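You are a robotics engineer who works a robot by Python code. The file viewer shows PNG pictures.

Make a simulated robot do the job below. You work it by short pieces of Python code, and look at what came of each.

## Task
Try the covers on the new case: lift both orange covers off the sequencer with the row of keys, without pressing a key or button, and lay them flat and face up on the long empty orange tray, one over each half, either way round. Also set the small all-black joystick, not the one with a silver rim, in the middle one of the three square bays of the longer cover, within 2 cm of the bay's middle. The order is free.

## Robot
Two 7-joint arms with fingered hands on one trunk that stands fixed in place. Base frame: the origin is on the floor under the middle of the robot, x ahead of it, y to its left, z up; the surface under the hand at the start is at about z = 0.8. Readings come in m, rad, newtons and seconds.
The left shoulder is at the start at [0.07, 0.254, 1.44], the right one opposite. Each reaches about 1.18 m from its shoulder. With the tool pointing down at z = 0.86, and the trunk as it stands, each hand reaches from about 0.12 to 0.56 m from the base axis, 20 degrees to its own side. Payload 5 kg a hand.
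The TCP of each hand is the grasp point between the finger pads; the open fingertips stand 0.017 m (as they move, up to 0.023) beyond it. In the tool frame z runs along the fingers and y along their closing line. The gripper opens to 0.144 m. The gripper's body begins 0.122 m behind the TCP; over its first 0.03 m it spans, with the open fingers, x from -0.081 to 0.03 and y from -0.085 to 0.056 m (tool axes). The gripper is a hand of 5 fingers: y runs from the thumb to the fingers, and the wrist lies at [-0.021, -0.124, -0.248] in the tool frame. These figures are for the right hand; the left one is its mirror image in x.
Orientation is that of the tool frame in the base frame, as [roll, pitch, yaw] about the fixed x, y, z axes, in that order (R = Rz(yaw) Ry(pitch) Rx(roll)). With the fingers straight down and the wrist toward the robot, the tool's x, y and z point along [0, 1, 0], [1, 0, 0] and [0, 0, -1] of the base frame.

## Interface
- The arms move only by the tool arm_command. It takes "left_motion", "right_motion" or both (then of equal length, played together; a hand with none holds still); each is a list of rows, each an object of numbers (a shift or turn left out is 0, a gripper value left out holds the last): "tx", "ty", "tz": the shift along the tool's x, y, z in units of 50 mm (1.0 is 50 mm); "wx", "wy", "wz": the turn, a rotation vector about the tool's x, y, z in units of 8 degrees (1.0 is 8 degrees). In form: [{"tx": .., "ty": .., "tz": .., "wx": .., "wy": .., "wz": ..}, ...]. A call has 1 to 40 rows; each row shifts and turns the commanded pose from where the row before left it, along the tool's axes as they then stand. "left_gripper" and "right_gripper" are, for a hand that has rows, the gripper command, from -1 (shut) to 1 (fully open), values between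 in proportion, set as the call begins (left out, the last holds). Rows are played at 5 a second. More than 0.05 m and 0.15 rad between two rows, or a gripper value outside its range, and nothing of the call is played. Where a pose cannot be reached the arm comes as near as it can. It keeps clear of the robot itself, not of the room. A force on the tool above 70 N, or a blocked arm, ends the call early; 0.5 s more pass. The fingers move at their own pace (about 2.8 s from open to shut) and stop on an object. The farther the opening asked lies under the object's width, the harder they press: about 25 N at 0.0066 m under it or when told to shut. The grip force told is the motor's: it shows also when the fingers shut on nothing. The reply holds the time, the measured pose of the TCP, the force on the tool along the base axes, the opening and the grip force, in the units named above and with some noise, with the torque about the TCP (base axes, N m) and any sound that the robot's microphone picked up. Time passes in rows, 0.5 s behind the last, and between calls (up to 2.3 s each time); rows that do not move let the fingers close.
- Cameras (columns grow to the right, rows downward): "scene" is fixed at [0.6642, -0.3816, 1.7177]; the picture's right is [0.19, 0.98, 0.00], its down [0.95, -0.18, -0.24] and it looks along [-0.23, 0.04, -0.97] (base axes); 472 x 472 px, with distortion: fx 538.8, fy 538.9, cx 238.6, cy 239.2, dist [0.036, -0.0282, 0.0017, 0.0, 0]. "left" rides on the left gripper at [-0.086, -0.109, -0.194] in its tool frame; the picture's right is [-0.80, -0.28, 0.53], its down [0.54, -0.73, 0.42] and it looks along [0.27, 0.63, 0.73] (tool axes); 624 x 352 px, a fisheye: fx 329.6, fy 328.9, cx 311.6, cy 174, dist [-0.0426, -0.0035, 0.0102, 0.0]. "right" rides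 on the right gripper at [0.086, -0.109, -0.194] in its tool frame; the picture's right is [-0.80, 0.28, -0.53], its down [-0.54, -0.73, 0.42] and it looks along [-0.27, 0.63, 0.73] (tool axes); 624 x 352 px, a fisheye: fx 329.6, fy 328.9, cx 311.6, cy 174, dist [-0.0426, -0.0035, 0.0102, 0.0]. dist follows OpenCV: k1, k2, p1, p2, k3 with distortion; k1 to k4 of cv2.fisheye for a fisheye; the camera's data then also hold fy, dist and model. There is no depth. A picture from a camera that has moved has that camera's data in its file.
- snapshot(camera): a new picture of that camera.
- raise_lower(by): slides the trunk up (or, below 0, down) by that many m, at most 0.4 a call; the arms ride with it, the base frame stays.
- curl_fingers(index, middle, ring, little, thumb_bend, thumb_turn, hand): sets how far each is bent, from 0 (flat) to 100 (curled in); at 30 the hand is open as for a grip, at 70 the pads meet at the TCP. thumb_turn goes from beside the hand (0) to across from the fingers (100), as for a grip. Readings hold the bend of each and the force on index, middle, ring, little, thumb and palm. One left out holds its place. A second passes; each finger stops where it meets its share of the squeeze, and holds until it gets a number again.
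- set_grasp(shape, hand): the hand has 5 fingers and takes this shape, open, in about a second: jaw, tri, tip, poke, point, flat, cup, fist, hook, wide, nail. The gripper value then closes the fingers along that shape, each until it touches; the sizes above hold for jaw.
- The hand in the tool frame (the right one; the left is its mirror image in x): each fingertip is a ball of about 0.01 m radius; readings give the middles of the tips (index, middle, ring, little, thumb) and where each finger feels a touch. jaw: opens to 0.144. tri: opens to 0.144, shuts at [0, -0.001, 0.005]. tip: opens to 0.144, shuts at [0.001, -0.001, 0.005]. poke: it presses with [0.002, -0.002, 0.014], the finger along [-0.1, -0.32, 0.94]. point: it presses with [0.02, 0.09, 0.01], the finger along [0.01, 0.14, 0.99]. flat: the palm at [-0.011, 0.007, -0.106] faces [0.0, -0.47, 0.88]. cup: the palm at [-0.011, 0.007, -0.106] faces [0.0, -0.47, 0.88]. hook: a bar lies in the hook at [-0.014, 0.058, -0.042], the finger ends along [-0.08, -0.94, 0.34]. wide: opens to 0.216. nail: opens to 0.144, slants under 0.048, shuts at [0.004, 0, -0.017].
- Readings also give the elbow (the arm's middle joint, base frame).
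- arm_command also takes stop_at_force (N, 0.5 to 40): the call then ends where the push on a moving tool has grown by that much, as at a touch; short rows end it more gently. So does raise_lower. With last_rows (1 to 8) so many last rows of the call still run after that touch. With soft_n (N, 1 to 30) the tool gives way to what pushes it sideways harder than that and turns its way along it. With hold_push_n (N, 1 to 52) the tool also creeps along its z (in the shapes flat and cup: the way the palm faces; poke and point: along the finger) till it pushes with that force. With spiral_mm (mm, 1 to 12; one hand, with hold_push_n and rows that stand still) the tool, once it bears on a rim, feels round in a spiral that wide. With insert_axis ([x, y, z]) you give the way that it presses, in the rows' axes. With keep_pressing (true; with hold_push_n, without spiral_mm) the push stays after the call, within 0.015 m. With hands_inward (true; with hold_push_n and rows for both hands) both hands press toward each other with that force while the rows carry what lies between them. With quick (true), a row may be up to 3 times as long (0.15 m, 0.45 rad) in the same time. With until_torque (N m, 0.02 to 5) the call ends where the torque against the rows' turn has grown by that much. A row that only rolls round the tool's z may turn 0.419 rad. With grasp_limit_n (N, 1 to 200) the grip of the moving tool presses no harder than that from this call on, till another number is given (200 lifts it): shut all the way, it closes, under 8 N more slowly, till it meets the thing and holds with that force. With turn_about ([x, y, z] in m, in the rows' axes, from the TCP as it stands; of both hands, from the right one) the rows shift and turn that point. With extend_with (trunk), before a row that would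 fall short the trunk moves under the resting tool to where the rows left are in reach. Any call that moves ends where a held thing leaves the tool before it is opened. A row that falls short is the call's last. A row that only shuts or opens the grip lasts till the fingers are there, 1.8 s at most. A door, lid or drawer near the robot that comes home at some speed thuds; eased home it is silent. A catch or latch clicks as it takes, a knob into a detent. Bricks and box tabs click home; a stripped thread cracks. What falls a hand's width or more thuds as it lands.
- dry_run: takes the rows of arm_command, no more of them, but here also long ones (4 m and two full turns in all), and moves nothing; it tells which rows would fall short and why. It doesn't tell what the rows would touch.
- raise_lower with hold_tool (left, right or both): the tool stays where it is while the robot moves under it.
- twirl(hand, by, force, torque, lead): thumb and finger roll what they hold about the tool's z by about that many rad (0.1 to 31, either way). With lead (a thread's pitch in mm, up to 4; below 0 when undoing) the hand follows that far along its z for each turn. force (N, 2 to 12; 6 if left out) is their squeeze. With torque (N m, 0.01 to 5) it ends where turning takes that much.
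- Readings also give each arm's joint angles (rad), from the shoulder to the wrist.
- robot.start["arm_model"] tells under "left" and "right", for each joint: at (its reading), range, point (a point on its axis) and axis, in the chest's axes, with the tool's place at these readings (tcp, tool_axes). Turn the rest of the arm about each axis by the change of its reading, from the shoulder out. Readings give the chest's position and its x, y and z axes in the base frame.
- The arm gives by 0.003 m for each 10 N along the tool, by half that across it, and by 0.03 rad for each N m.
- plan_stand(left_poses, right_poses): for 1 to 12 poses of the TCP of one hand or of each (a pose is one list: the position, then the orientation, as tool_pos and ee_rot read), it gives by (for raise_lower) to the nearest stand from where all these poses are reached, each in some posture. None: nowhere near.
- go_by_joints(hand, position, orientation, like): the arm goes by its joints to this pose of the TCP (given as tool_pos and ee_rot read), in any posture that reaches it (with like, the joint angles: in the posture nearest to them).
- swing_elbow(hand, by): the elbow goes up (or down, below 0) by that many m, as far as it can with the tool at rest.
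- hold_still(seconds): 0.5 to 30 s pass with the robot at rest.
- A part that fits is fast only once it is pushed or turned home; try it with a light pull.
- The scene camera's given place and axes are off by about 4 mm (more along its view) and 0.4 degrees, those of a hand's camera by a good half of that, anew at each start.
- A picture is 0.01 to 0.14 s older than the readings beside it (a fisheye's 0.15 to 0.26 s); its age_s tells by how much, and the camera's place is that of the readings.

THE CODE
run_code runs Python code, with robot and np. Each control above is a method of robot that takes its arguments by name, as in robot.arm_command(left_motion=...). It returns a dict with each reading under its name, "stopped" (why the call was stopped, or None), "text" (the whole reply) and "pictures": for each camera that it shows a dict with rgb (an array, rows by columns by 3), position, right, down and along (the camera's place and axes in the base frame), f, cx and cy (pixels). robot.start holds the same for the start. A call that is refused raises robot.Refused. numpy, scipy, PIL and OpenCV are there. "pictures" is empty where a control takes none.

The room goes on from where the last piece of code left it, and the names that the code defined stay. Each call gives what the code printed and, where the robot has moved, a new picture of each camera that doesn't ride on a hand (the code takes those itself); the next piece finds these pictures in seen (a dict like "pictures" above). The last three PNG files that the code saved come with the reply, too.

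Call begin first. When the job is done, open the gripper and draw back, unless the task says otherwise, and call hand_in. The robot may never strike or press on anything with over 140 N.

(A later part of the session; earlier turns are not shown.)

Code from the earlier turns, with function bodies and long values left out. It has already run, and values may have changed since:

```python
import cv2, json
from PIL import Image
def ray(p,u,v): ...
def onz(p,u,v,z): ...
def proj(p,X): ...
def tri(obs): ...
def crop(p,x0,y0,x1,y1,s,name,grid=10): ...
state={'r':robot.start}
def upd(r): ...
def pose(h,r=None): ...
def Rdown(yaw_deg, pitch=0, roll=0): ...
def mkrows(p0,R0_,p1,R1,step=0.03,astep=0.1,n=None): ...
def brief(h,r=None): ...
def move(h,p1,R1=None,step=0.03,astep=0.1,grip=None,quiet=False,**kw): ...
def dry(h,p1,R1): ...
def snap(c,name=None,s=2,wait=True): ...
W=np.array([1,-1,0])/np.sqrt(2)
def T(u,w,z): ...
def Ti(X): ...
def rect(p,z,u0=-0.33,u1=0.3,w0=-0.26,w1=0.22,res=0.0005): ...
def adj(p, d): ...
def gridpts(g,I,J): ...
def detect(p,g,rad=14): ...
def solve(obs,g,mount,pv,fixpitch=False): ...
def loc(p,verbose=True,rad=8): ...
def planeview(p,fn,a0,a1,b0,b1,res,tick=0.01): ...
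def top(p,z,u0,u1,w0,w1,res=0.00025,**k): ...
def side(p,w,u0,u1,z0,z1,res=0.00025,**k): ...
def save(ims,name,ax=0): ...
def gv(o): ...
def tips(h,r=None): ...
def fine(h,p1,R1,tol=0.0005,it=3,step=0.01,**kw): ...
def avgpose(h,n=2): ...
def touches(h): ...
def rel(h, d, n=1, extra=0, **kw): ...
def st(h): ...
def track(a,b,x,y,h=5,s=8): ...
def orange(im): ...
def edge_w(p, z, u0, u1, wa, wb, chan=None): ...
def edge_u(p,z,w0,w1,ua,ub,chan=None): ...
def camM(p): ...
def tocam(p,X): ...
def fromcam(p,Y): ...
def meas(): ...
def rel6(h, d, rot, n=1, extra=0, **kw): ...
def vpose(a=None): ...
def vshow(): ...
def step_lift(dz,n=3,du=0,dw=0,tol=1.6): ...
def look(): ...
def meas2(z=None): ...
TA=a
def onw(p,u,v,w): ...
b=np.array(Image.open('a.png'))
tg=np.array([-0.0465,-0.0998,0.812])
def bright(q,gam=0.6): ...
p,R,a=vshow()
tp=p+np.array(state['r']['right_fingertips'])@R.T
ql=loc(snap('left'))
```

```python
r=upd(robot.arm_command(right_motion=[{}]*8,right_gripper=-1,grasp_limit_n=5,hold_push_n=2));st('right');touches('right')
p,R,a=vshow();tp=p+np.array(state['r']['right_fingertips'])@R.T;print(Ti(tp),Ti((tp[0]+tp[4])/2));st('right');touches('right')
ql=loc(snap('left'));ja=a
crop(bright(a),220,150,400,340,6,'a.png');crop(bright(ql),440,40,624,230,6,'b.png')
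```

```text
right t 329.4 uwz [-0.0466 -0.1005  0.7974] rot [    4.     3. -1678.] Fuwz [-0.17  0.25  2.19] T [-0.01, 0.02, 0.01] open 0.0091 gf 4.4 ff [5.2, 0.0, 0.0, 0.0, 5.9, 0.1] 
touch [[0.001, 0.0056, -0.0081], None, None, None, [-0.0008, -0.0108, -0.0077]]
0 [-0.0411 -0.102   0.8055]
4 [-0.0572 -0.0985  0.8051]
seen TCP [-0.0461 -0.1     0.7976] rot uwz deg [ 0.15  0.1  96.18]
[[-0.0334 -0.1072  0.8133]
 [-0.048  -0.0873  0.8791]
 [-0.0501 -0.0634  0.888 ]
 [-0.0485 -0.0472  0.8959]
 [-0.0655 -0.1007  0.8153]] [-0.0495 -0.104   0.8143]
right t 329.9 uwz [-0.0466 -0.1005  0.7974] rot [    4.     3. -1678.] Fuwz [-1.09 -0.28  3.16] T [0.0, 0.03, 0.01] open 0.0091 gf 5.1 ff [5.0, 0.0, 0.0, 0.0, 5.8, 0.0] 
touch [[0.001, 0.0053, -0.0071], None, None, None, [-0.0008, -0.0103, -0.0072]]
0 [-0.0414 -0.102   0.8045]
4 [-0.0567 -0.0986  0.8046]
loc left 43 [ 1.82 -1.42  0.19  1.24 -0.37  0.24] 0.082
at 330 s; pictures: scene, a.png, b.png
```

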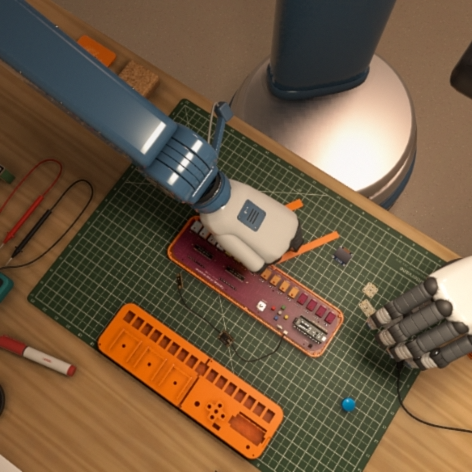

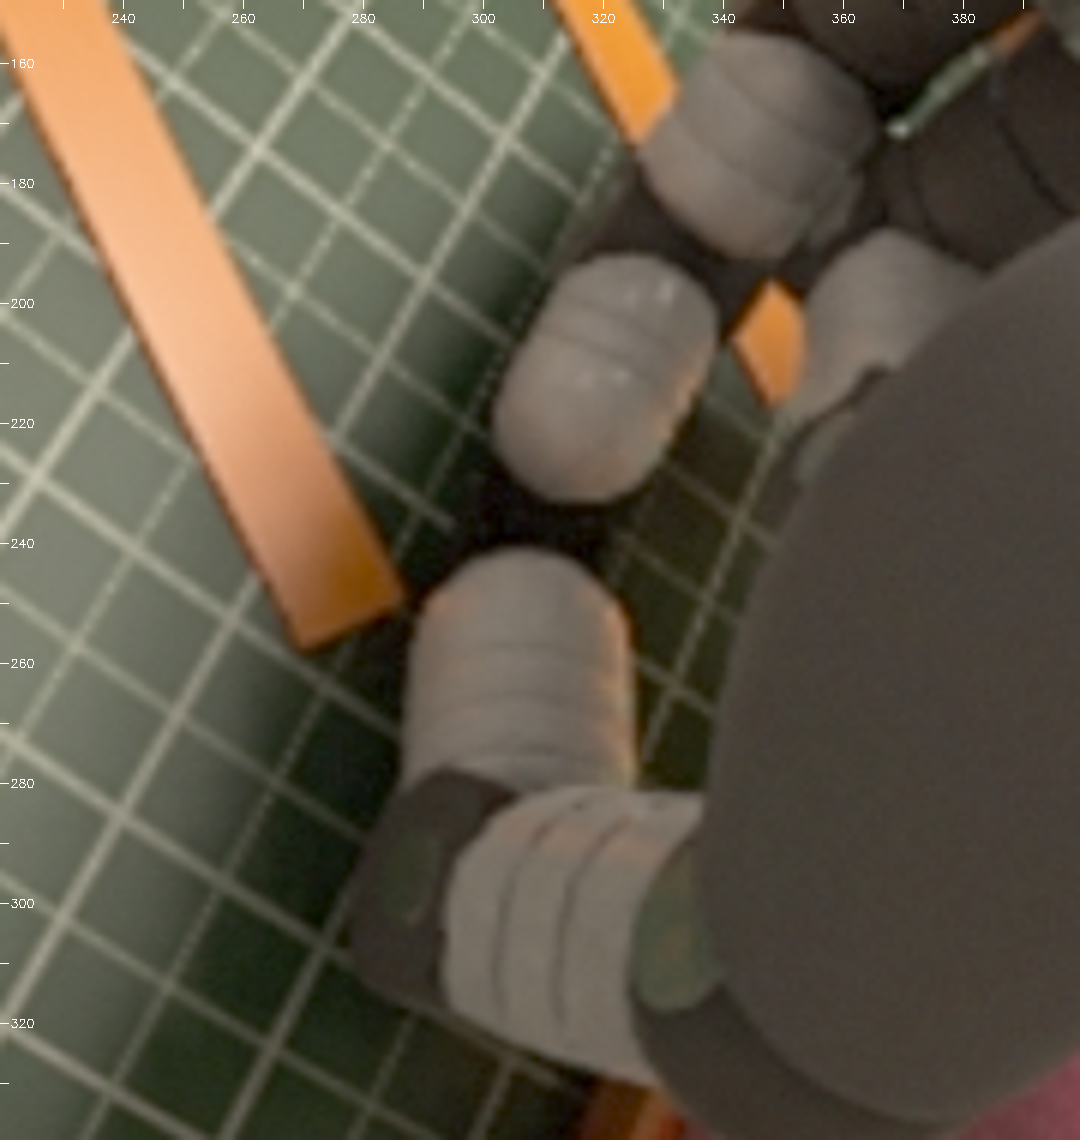

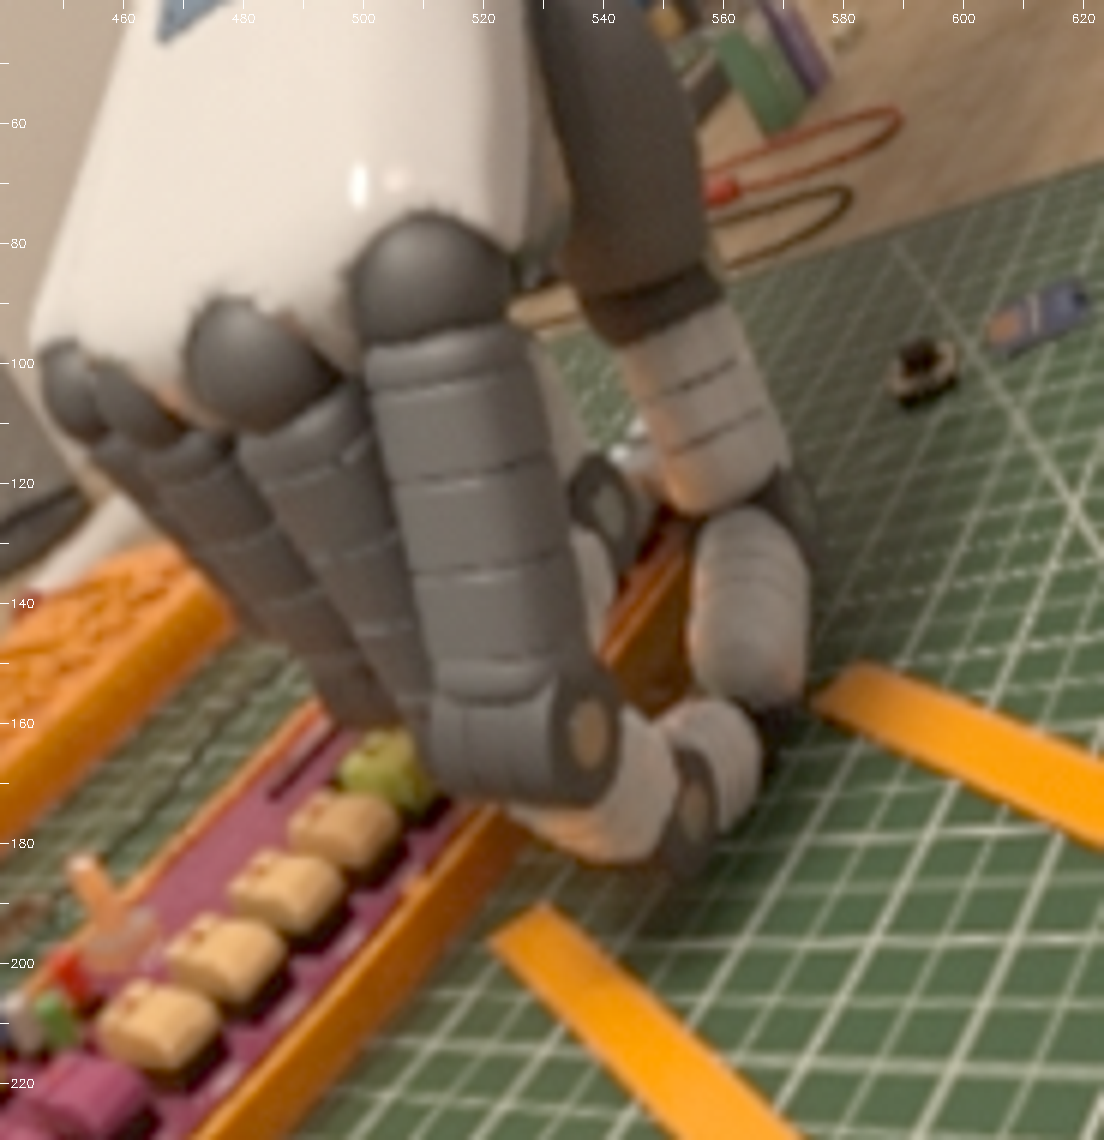

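```python
r=rel('right',(0,0,0.008),6,1);st('right');touches('right')
upd(robot.hold_still(seconds=2));st('right');touches('right')
p,R,a=vshow()
ql=loc(snap('left'))
crop(bright(a),240,170,380,320,7,'a.png');crop(bright(ql),500,100,624,210,8,'b.png')
```

```text
right t 331.9 uwz [-0.0464 -0.1006  0.8045] rot [    3.     2. -1678.] Fuwz [-0.42  0.   -0.4 ] T [0.01, 0.0, 0.01] open 0.0091 gf 4.3 ff [4.0, 0.0, 0.0, 0.1, 3.8, 0.1] 
touch [[-0.0006, 0.0058, -0.0078], None, None, None, [0.0002, -0.0094, -0.0073]]
0 [-0.0405 -0.1005  0.8123]
4 [-0.0557 -0.0997  0.8118]
right t 333.9 uwz [-0.0463 -0.1006  0.8045] rot [    4.     3. -1678.] Fuwz [0.19 0.02 0.  ] T [0.01, -0.04, 0.01] open 0.0091 gf 4.9 ff [3.9, 0.0, 0.0, 0.0, 3.9, 0.0] 
touch [[-0.0001, 0.0058, -0.0082], None, None, None, [-0.0005, -0.0096, -0.0077]]
0 [-0.0405 -0.1011  0.8127]
4 [-0.0558 -0.0991  0.8122]
seen TCP [-0.0461 -0.1005  0.8043] rot uwz deg [ 0.16  0.12 96.19]
loc left 45 [ 1.82 -1.47  0.08  1.18 -0.53  0.22] 0.084
at 335 s; pictures: scene, a.png, b.png
```

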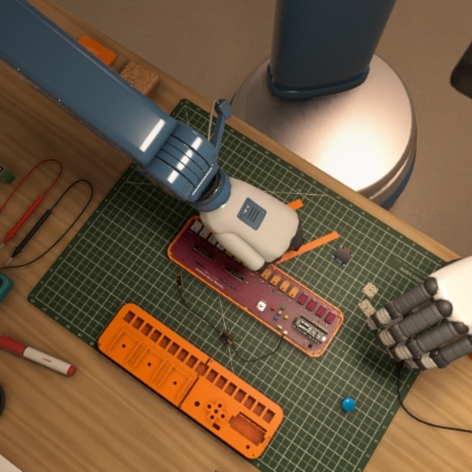

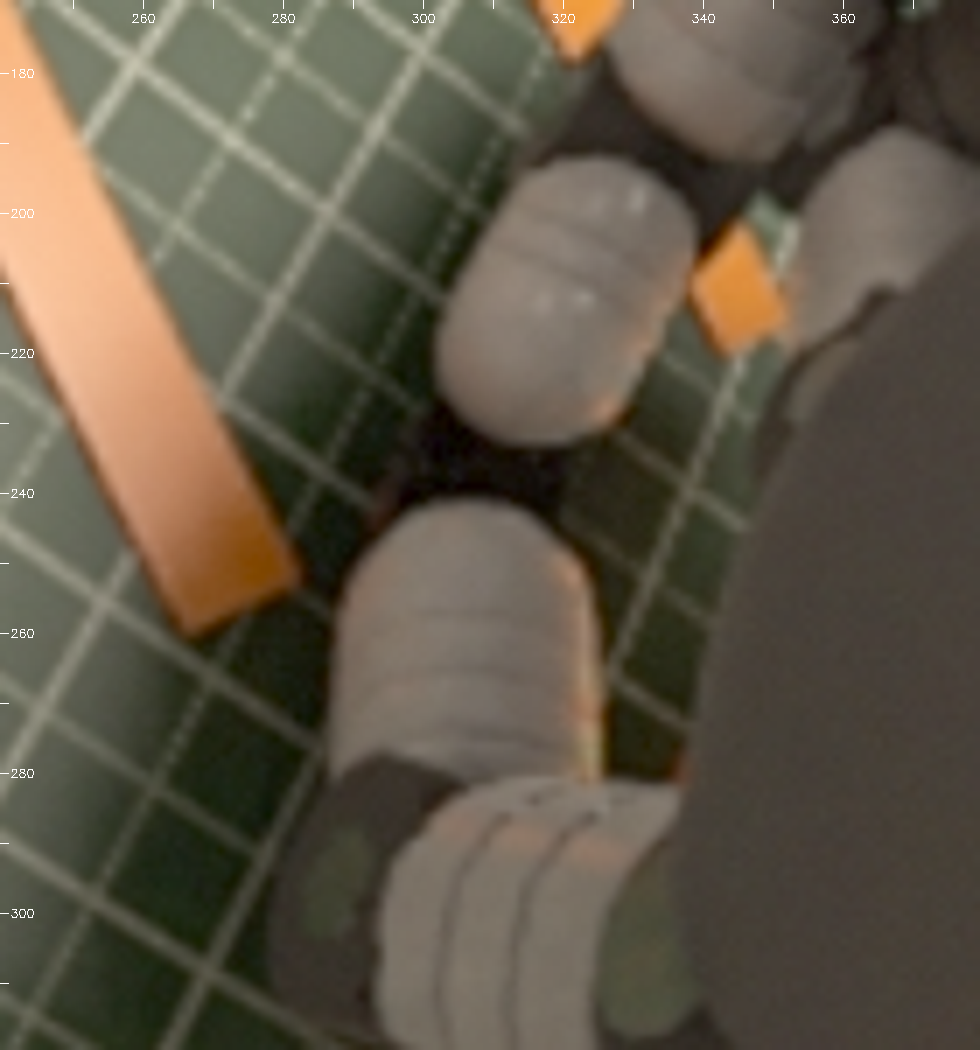

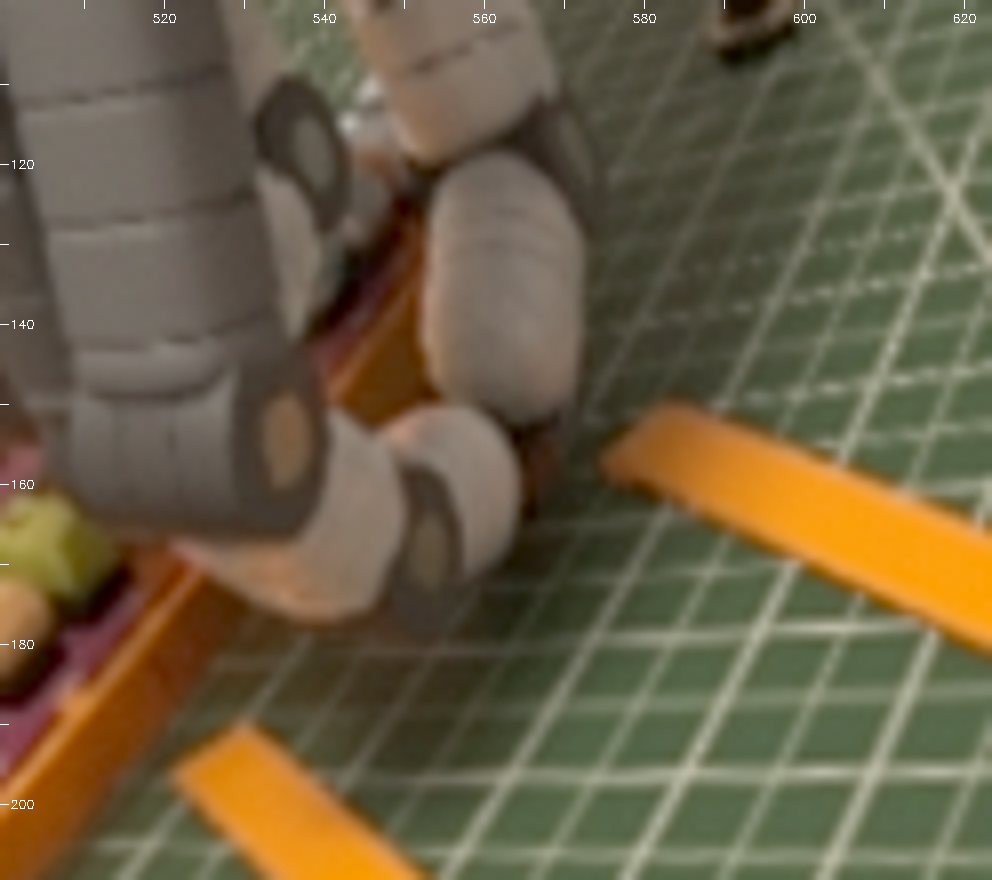

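```python
r=rel('right',(0,-0.004,0.051),14,1);st('right');touches('right')
if not r['stopped']:
    p,R=pose('right')
    r=move('right',p,Rdown(45),astep=0.05);touches('right')
p,R,a=vshow();st('right')
ql=loc(snap('left'))
crop(bright(a),240,170,380,320,7,'a.png');crop(bright(ql),460,40,624,200,7,'b.png')
print(state['r']['right_joint angles'],state['r']['right_elbow'])
```

```text
right t 338.0 uwz [-0.0467 -0.1055  0.8554] rot [    3.     2. -1680.] Fuwz [ 0.07 -0.49 -0.8 ] T [0.01, 0.02, 0.02] open 0.0091 gf 5.0 ff [3.9, 0.1, 0.0, 0.1, 3.8, 0.0] 
touch [[-0.0003, 0.006, -0.0085], None, None, None, [-0.0012, -0.0094, -0.0076]]
0 [-0.0407 -0.1058  0.8639]
4 [-0.0559 -0.1033  0.863 ]
right t 345.4 pos [0.4402, -0.2961, 0.8559] rot [180.    0.1  44.9] F [-0.2, 0.0, 0.5] T [-0.02, 0.02, -0.01] open 0.0095 gf 5.1 ff [3.5, 0.1, 0.0, 0.0, 3.6, 0.0] stop None
touch [[-0.0007, 0.006, -0.0081], None, None, None, [-0.0017, -0.0099, -0.0077]]
0 [-0.0473 -0.0999  0.864 ]
4 [-0.0483 -0.1158  0.8636]
seen TCP [-0.0465 -0.1064  0.8552] rot uwz deg [-0.12 -0.2  -0.  ]
right t 345.9 uwz [-0.0465 -0.1059  0.8559] rot [-1. -2.  1.] Fuwz [-0.04 -0.24  0.08] T [0.0, 0.01, -0.02] open 0.0095 gf 5.0 ff [3.7, 0.0, 0.1, 0.0, 3.7, 0.0] 
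loc left 44 [ 1.73 -1.44  0.03  1.3  -0.32  0.09] 0.088
[-0.36, 0.368, -0.316, 2.215, -0.398, -1.525, 1.216] [-0.055, -0.4117, 1.0634]
at 346 s; pictures: scene, a.png, b.png
```

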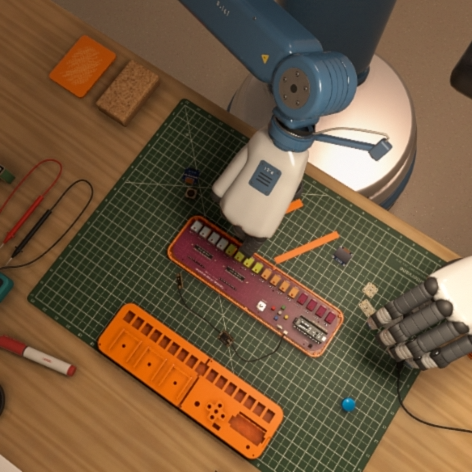

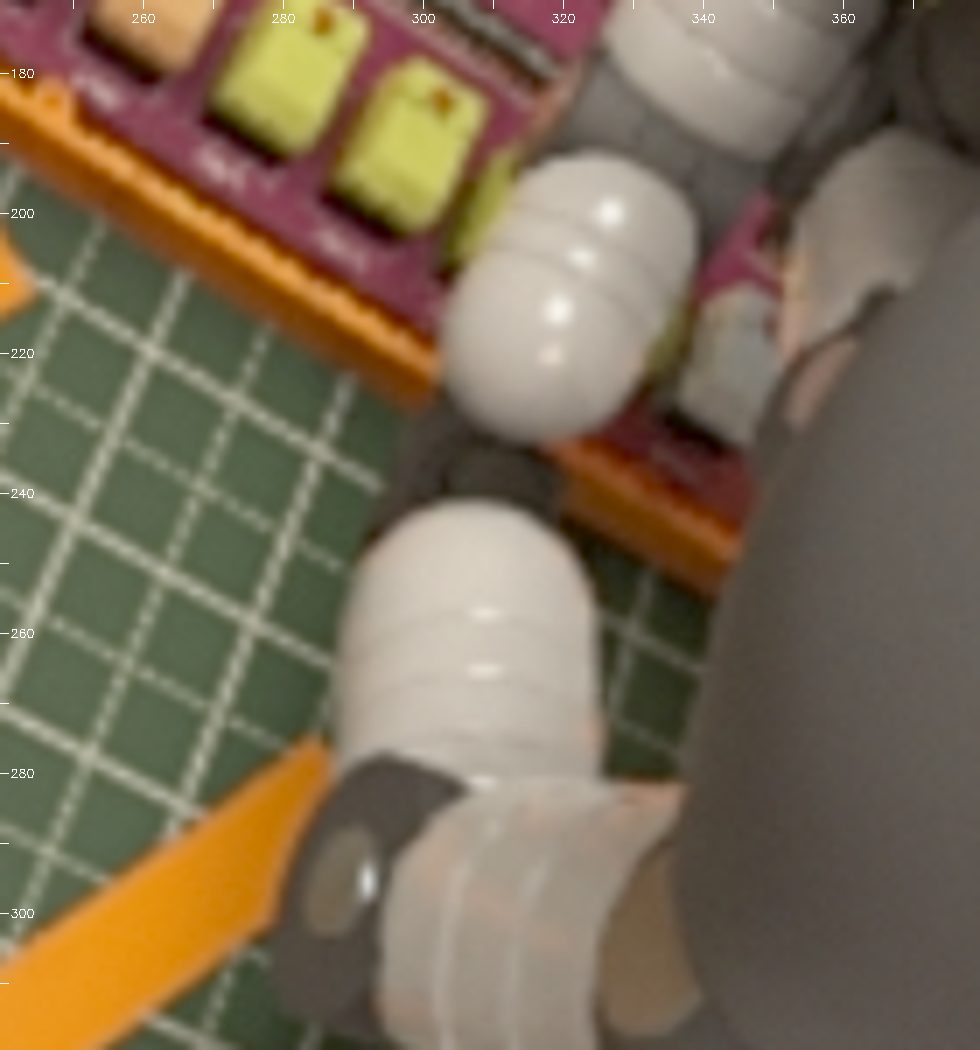

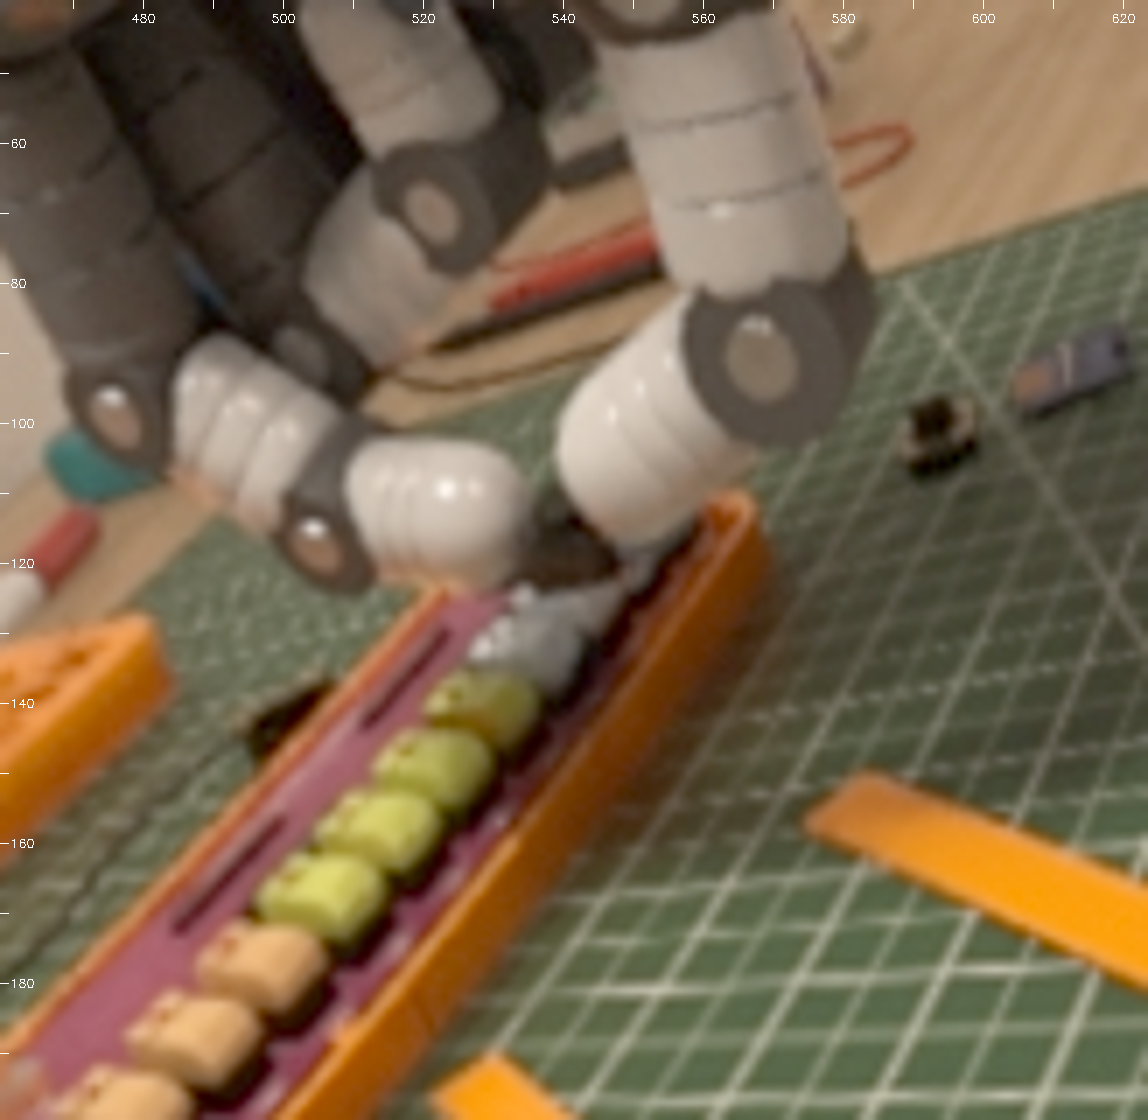

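```python
tg=np.array([-0.0775,0.187,0.856])
r=rel('right',tg-Ti(p),38,1,stop_at_force=4);st('right');touches('right')
if not r['stopped']:
    p,R,a=vshow();tg[2]=0.827
    r=rel('right',tg-Ti(p),12,2,stop_at_force=2);st('right');touches('right')
p,R,a=vshow()
ql=loc(snap('left'))
Image.fromarray(a['rgb']).resize((1248,704),Image.BICUBIC).save('a.png');crop(ql,340,60,500,220,7,'b.png')
```

```text
right t 358.5 uwz [-0.0769  0.1876  0.8541] rot [ 2. -2.  1.] Fuwz [ 0.28 -0.14  0.1 ] T [-0.01, 0.01, -0.05] open 0.0093 gf 5.9 ff [3.7, 0.1, 0.1, 0.0, 3.7, 0.0] 
touch [[-0.0006, 0.0068, -0.0086], None, None, None, [-0.0023, -0.01, -0.0076]]
0 [-0.0775  0.1944  0.8627]
4 [-0.0791  0.1776  0.8617]
seen TCP [-0.0779  0.1864  0.8551] rot uwz deg [-0.05 -0.14 -0.02]
right t 362.0 uwz [-0.0781  0.1887  0.8271] rot [-1. -2.  1.] Fuwz [-0.15 -0.05 -0.22] T [-0.01, -0.02, 0.04] open 0.0093 gf 4.8 ff [3.8, 0.0, 0.0, 0.0, 3.7, 0.2] 
touch [[-0.0006, 0.007, -0.0072], None, None, None, [-0.0026, -0.0104, -0.0069]]
0 [-0.0787  0.1957  0.8343]
4 [-0.0807  0.1783  0.834 ]
seen TCP [-0.0764  0.1889  0.827 ] rot uwz deg [ 0.06 -0.15  0.04]
loc left 49 [ 1.84 -1.54  0.1   1.15 -0.36  0.23] 0.089
at 363 s; pictures: scene, a.png, b.png
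```

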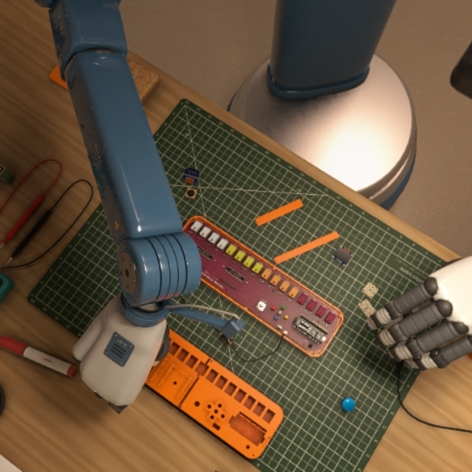

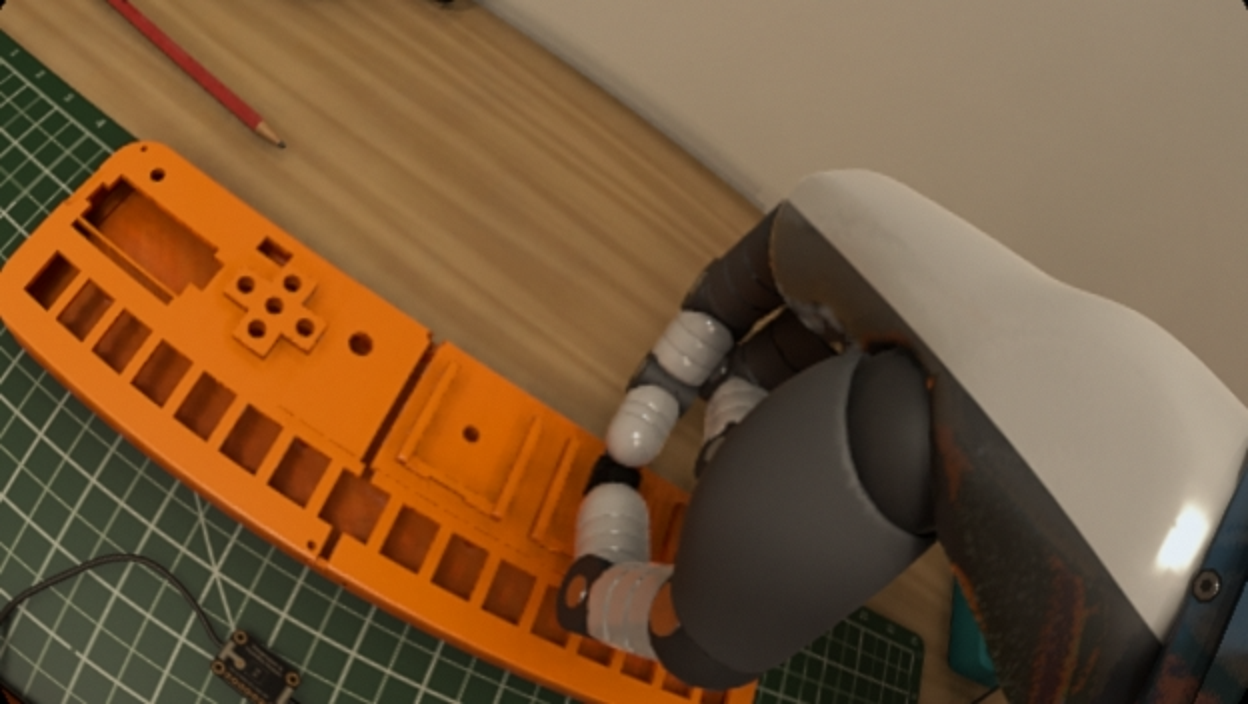

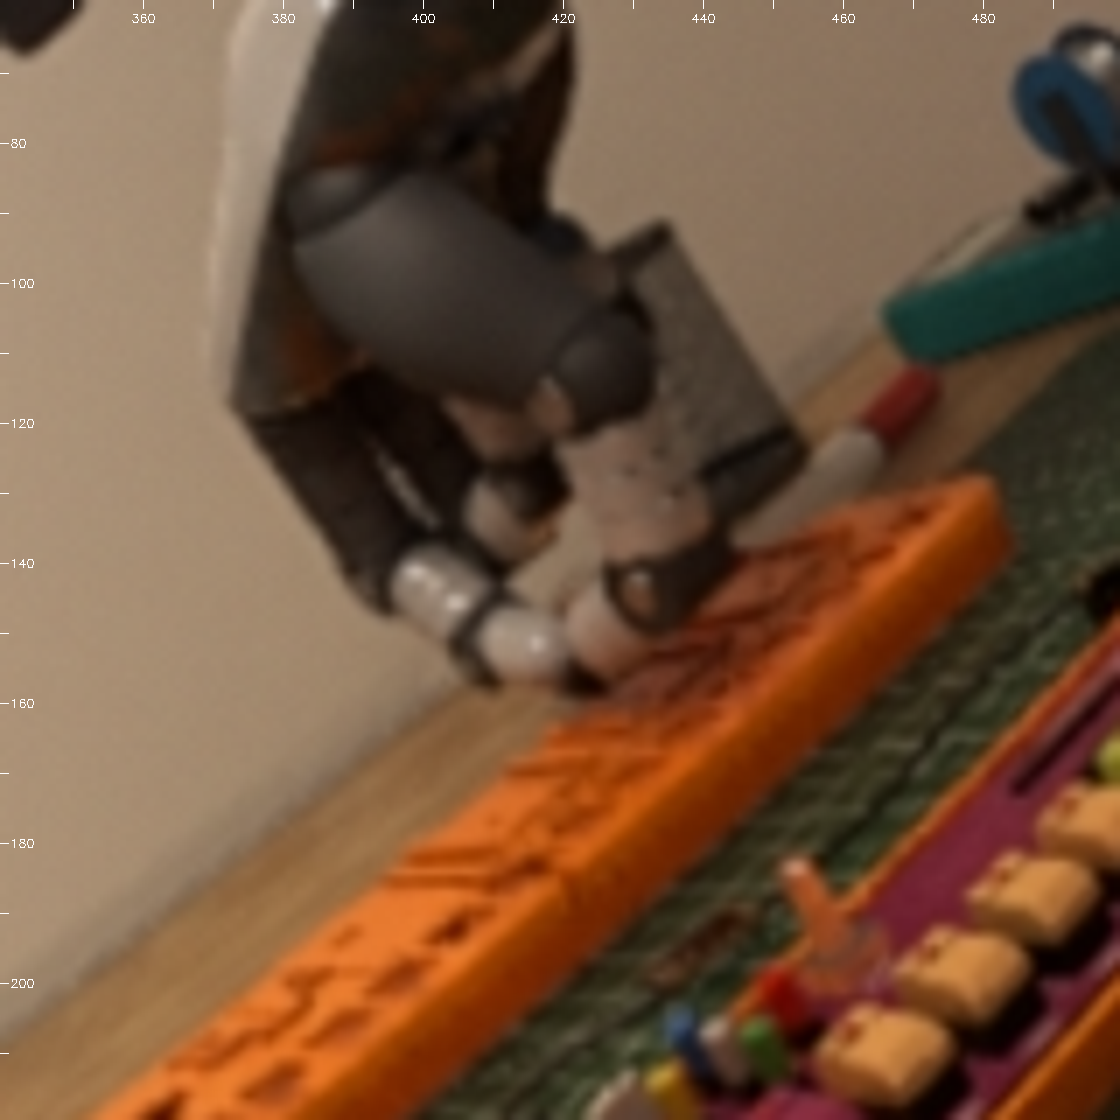

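```python
r=rel('right',(-0.0006,-0.0015,-0.006),8,1,stop_at_force=1.5);st('right')
p,R,a=vshow()
if not r['stopped']:
    r=rel('right',(0,0,-(p[2]-0.8172)),12,1,stop_at_force=1.2);st('right');touches('right')
upd(robot.hold_still(seconds=1.5));st('right');touches('right')
p,R,a=vshow()
ql=loc(snap('left'))
crop(a,220,170,380,320,7,'a.png');crop(ql,370,110,480,200,9,'b.png')
```

```text
right t 365.0 uwz [-0.0795  0.1872  0.821 ] rot [-1. -2.  1.] Fuwz [ 0.57 -0.71  0.9 ] T [0.0, 0.01, 0.01] open 0.0092 gf 5.5 ff [3.9, 0.0, 0.0, 0.0, 3.7, 0.1] 
seen TCP [-0.0782  0.1865  0.8201] rot uwz deg [ 0.07 -0.06  0.06]
right t 368.4 uwz [-0.0797  0.1867  0.8193] rot [-1. -2.  1.] Fuwz [ 0.57 -0.14  0.8 ] T [-0.01, -0.01, -0.01] open 0.0094 gf 5.2 ff [4.6, 0.0, 0.0, 0.0, 4.8, 0.1] stopped in row 12 (right hand): the force on the tool changed by as much as was asked; the commanded pose now lies on the row's line, as far along as the tool got
touch [[-0.0006, 0.0064, -0.0086], None, None, None, [-0.0004, -0.0115, -0.0081]]
0 [-0.0803  0.1931  0.8279]
4 [-0.0801  0.1752  0.8274]
right t 369.9 uwz [-0.0798  0.1867  0.8192] rot [-1. -2.  1.] Fuwz [ 0.54 -0.03  1.26] T [0.0, -0.04, -0.04] open 0.0094 gf 4.7 ff [4.6, 0.0, 0.0, 0.0, 4.9, 0.0] 
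touch [[-0.0005, 0.006, -0.0086], None, None, None, [-0.0004, -0.0112, -0.0084]]
0 [-0.0803  0.1927  0.8278]
4 [-0.0801  0.1755  0.8276]
seen TCP [-0.0785  0.1866  0.8195] rot uwz deg [ 0.13 -0.15  0.11]
loc left 51 [ 1.73 -1.5   0.11  1.12 -0.31  0.26] 0.079
at 371 s; pictures: scene, a.png, b.png
```

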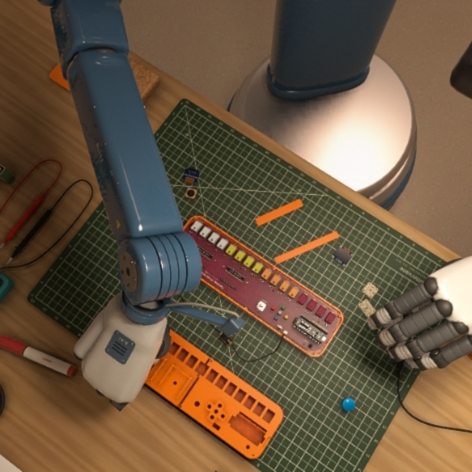

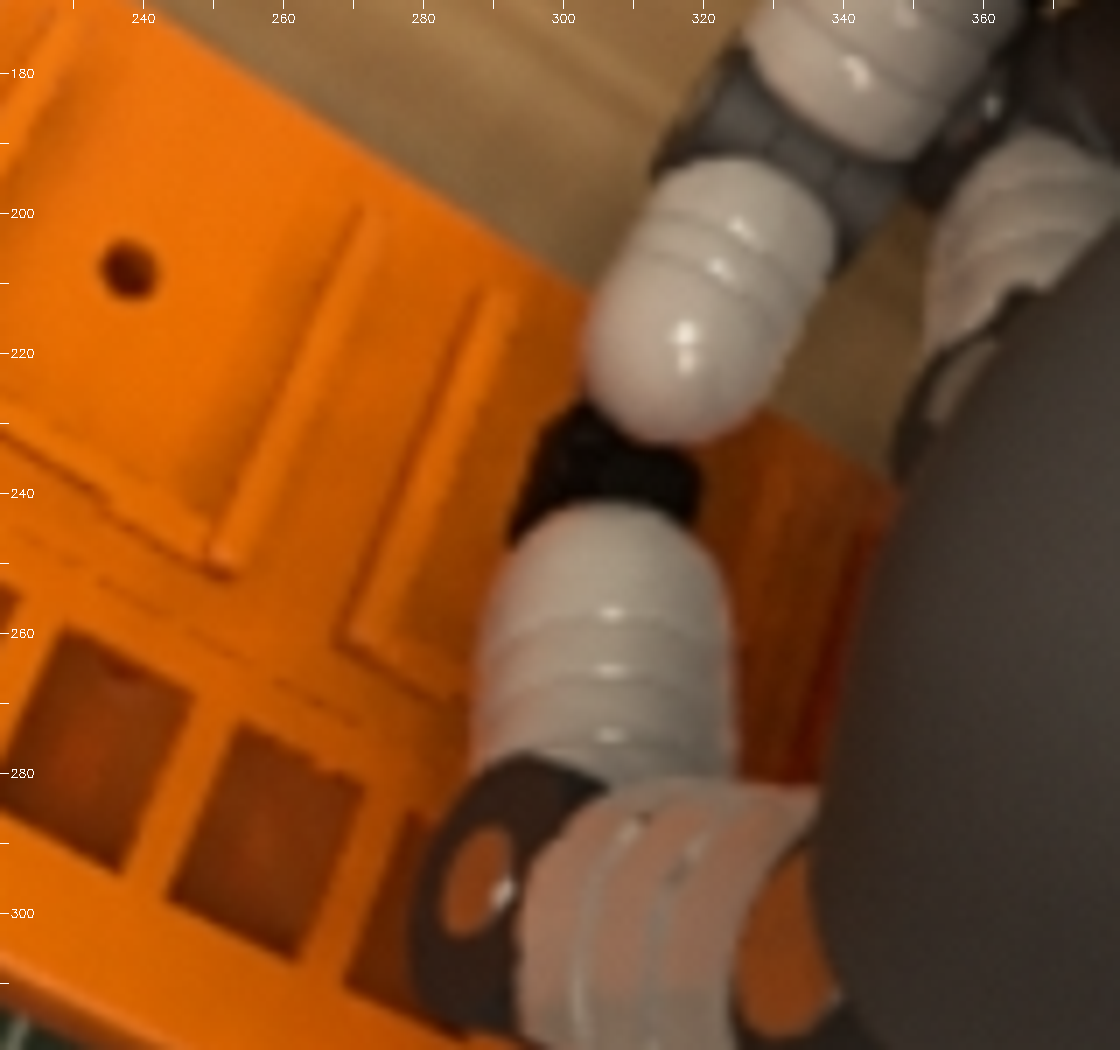

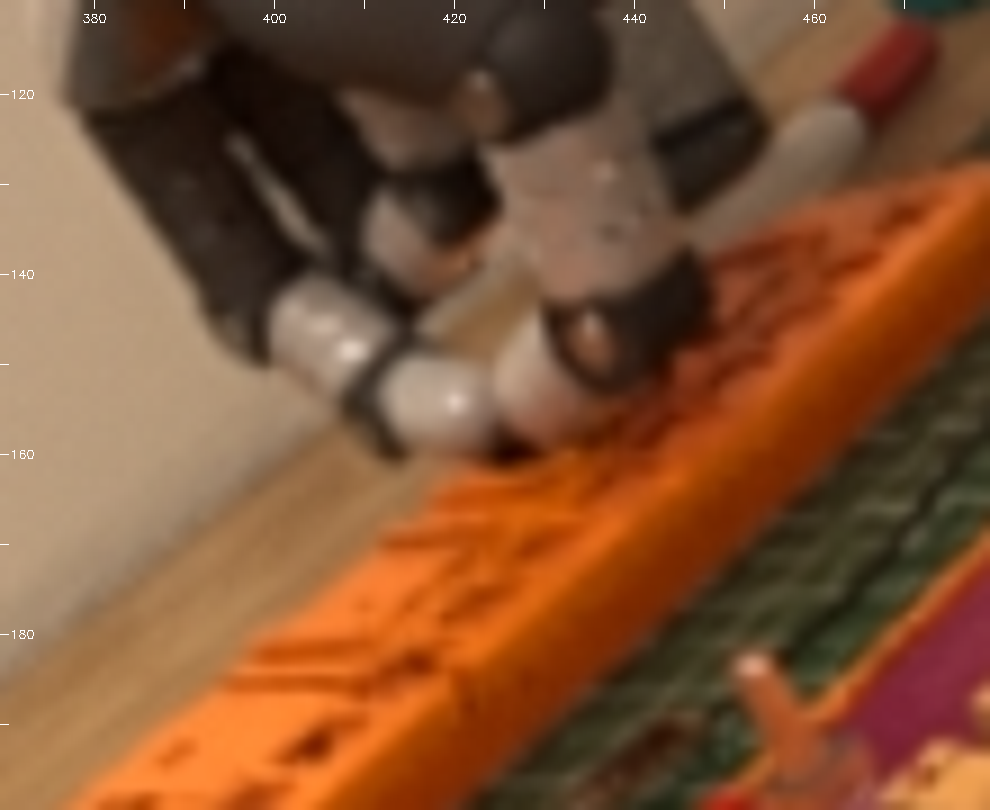

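```python
rel('right',(0,0,0.0004),2,1);st('right')
upd(robot.arm_command(right_motion=[{}]*4,right_gripper=-1,grasp_limit_n=2));st('right')
upd(robot.arm_command(right_motion=[{}]*5,right_gripper=gv(0.019)));st('right');touches('right')
a=snap('right');crop(a,220,170,380,320,7,'a.png')
rel('right',(0,0,0.006),6,1);st('right');touches('right')
a=snap('right');crop(a,220,170,380,320,7,'b.png')
```

```text
right t 371.6 uwz [-0.0798  0.1867  0.8192] rot [-1. -2.  1.] Fuwz [ 0.42 -0.    1.2 ] T [0.03, 0.0, -0.01] open 0.0094 gf 5.3 ff [4.6, 0.0, 0.0, 0.0, 4.9, 0.0] 
right t 372.9 uwz [-0.0798  0.1867  0.8193] rot [-1. -2.  1.] Fuwz [ 0.52 -0.07  1.28] T [0.01, 0.0, 0.0] open 0.0103 gf 2.5 ff [1.7, 0.0, 0.0, 0.1, 2.7, 0.0] 
right t 374.9 uwz [-0.0798  0.1867  0.8188] rot [-1. -2.  1.] Fuwz [0.04 0.07 0.44] T [-0.02, -0.01, -0.01] open 0.0196 gf 0.0 ff [0.0, 0.0, 0.0, 0.0, 0.1, 0.0] 
touch None
right t 377.1 uwz [-0.0793  0.1857  0.826 ] rot [-1. -2.  1.] Fuwz [-0.71 -0.28  0.3 ] T [0.03, -0.04, -0.01] open 0.0196 gf 0.1 ff [0.0, 0.0, 0.0, 0.1, 0.0, 0.0] 
touch None
at 378 s; pictures: scene, a.png, b.png
```

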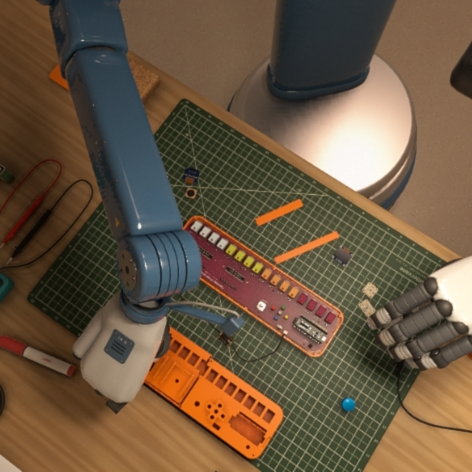

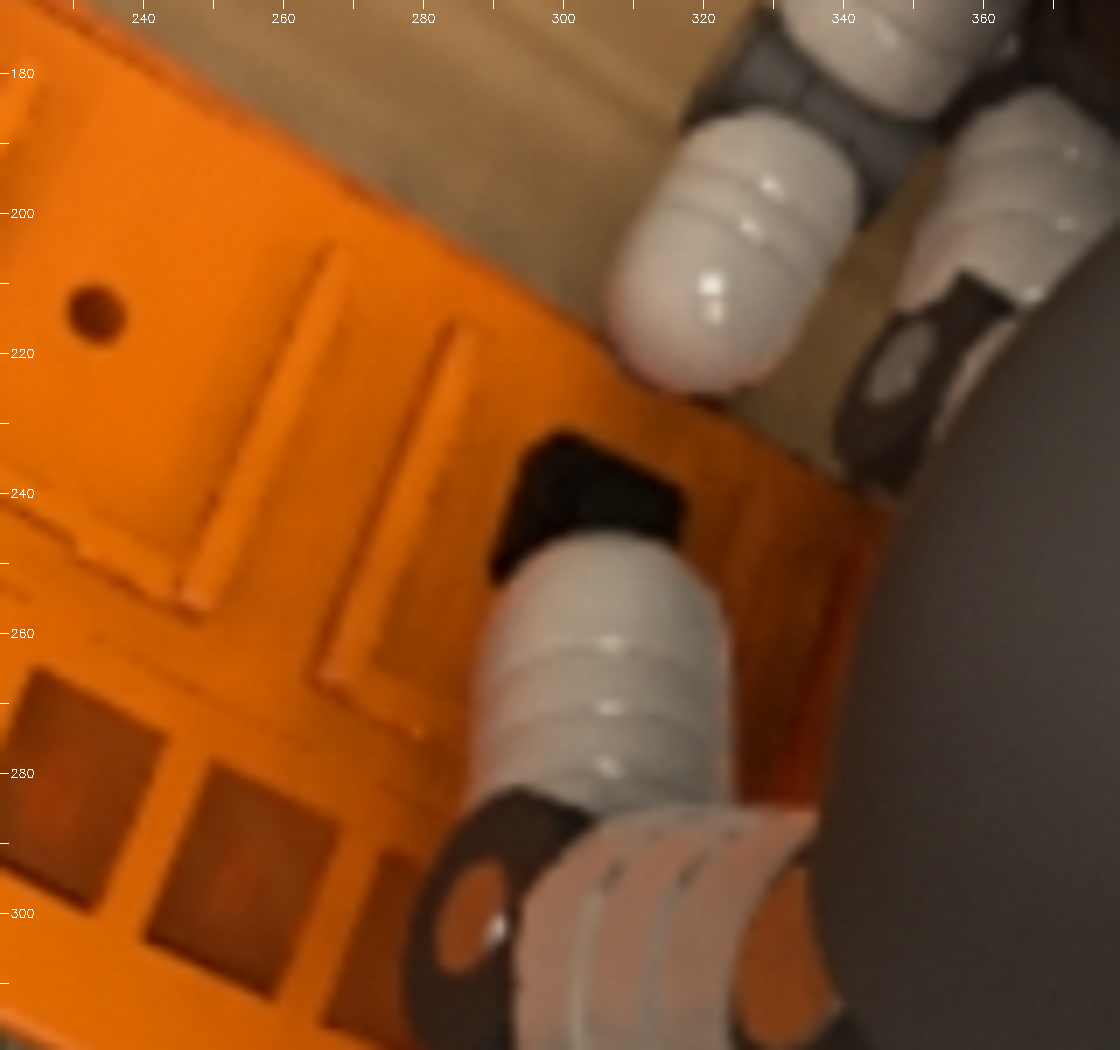

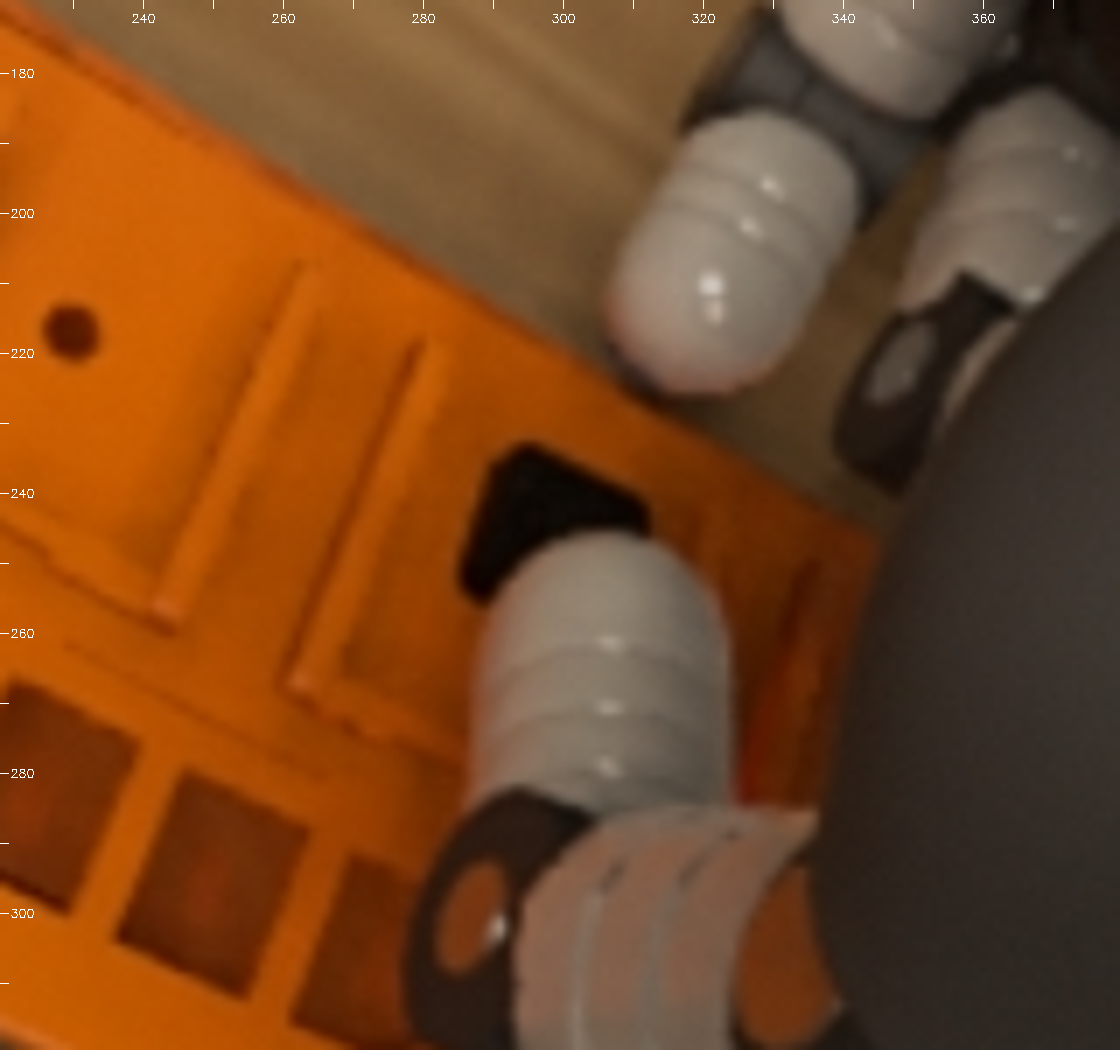

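```python
rel('right',(0,0,0.06),12,0);st('right')
move('right',T(-0.17,0.14,0.90),Rdown(55),step=0.015)
a=loc(snap('right','a.png'));ql=loc(snap('left'))
z=0.8235
save([top(a,z,-0.18,0.16,0.10,0.225,res=0.00025),top(TA,z,-0.18,0.16,0.10,0.225,res=0.00025),side(ql,0.116,-0.18,0.16,0.795,0.845,0.00025,tick=0.01)],'b.png')
crop(ql,370,110,500,220,9,'c.png')
```

```text
right t 380.4 uwz [-0.0802  0.1863  0.8849] rot [-2. -2.  1.] Fuwz [-0.78  0.07 -0.5 ] T [0.0, 0.02, 0.02] open 0.0196 gf 0.0 ff [0.0, 0.0, 0.0, 0.1, 0.0, 0.0] 
right t 382.2 pos [0.5281, -0.5577, 0.8999] rot [-179.9   -0.3   55. ] F [0.8, -0.9, 0.2] T [0.01, -0.03, 0.01] open 0.0196 gf 0.1 ff [0.0, 0.1, 0.0, 0.1, 0.0, 0.1] stop None
loc right 38 [-0.54  0.52  0.86 -0.12 -0.03 -0.17] 0.044
loc left 50 [ 1.84 -1.5   0.05  1.12 -0.3   0.21] 0.086
at 383 s; pictures: scene, a.png, b.png, c.png
```

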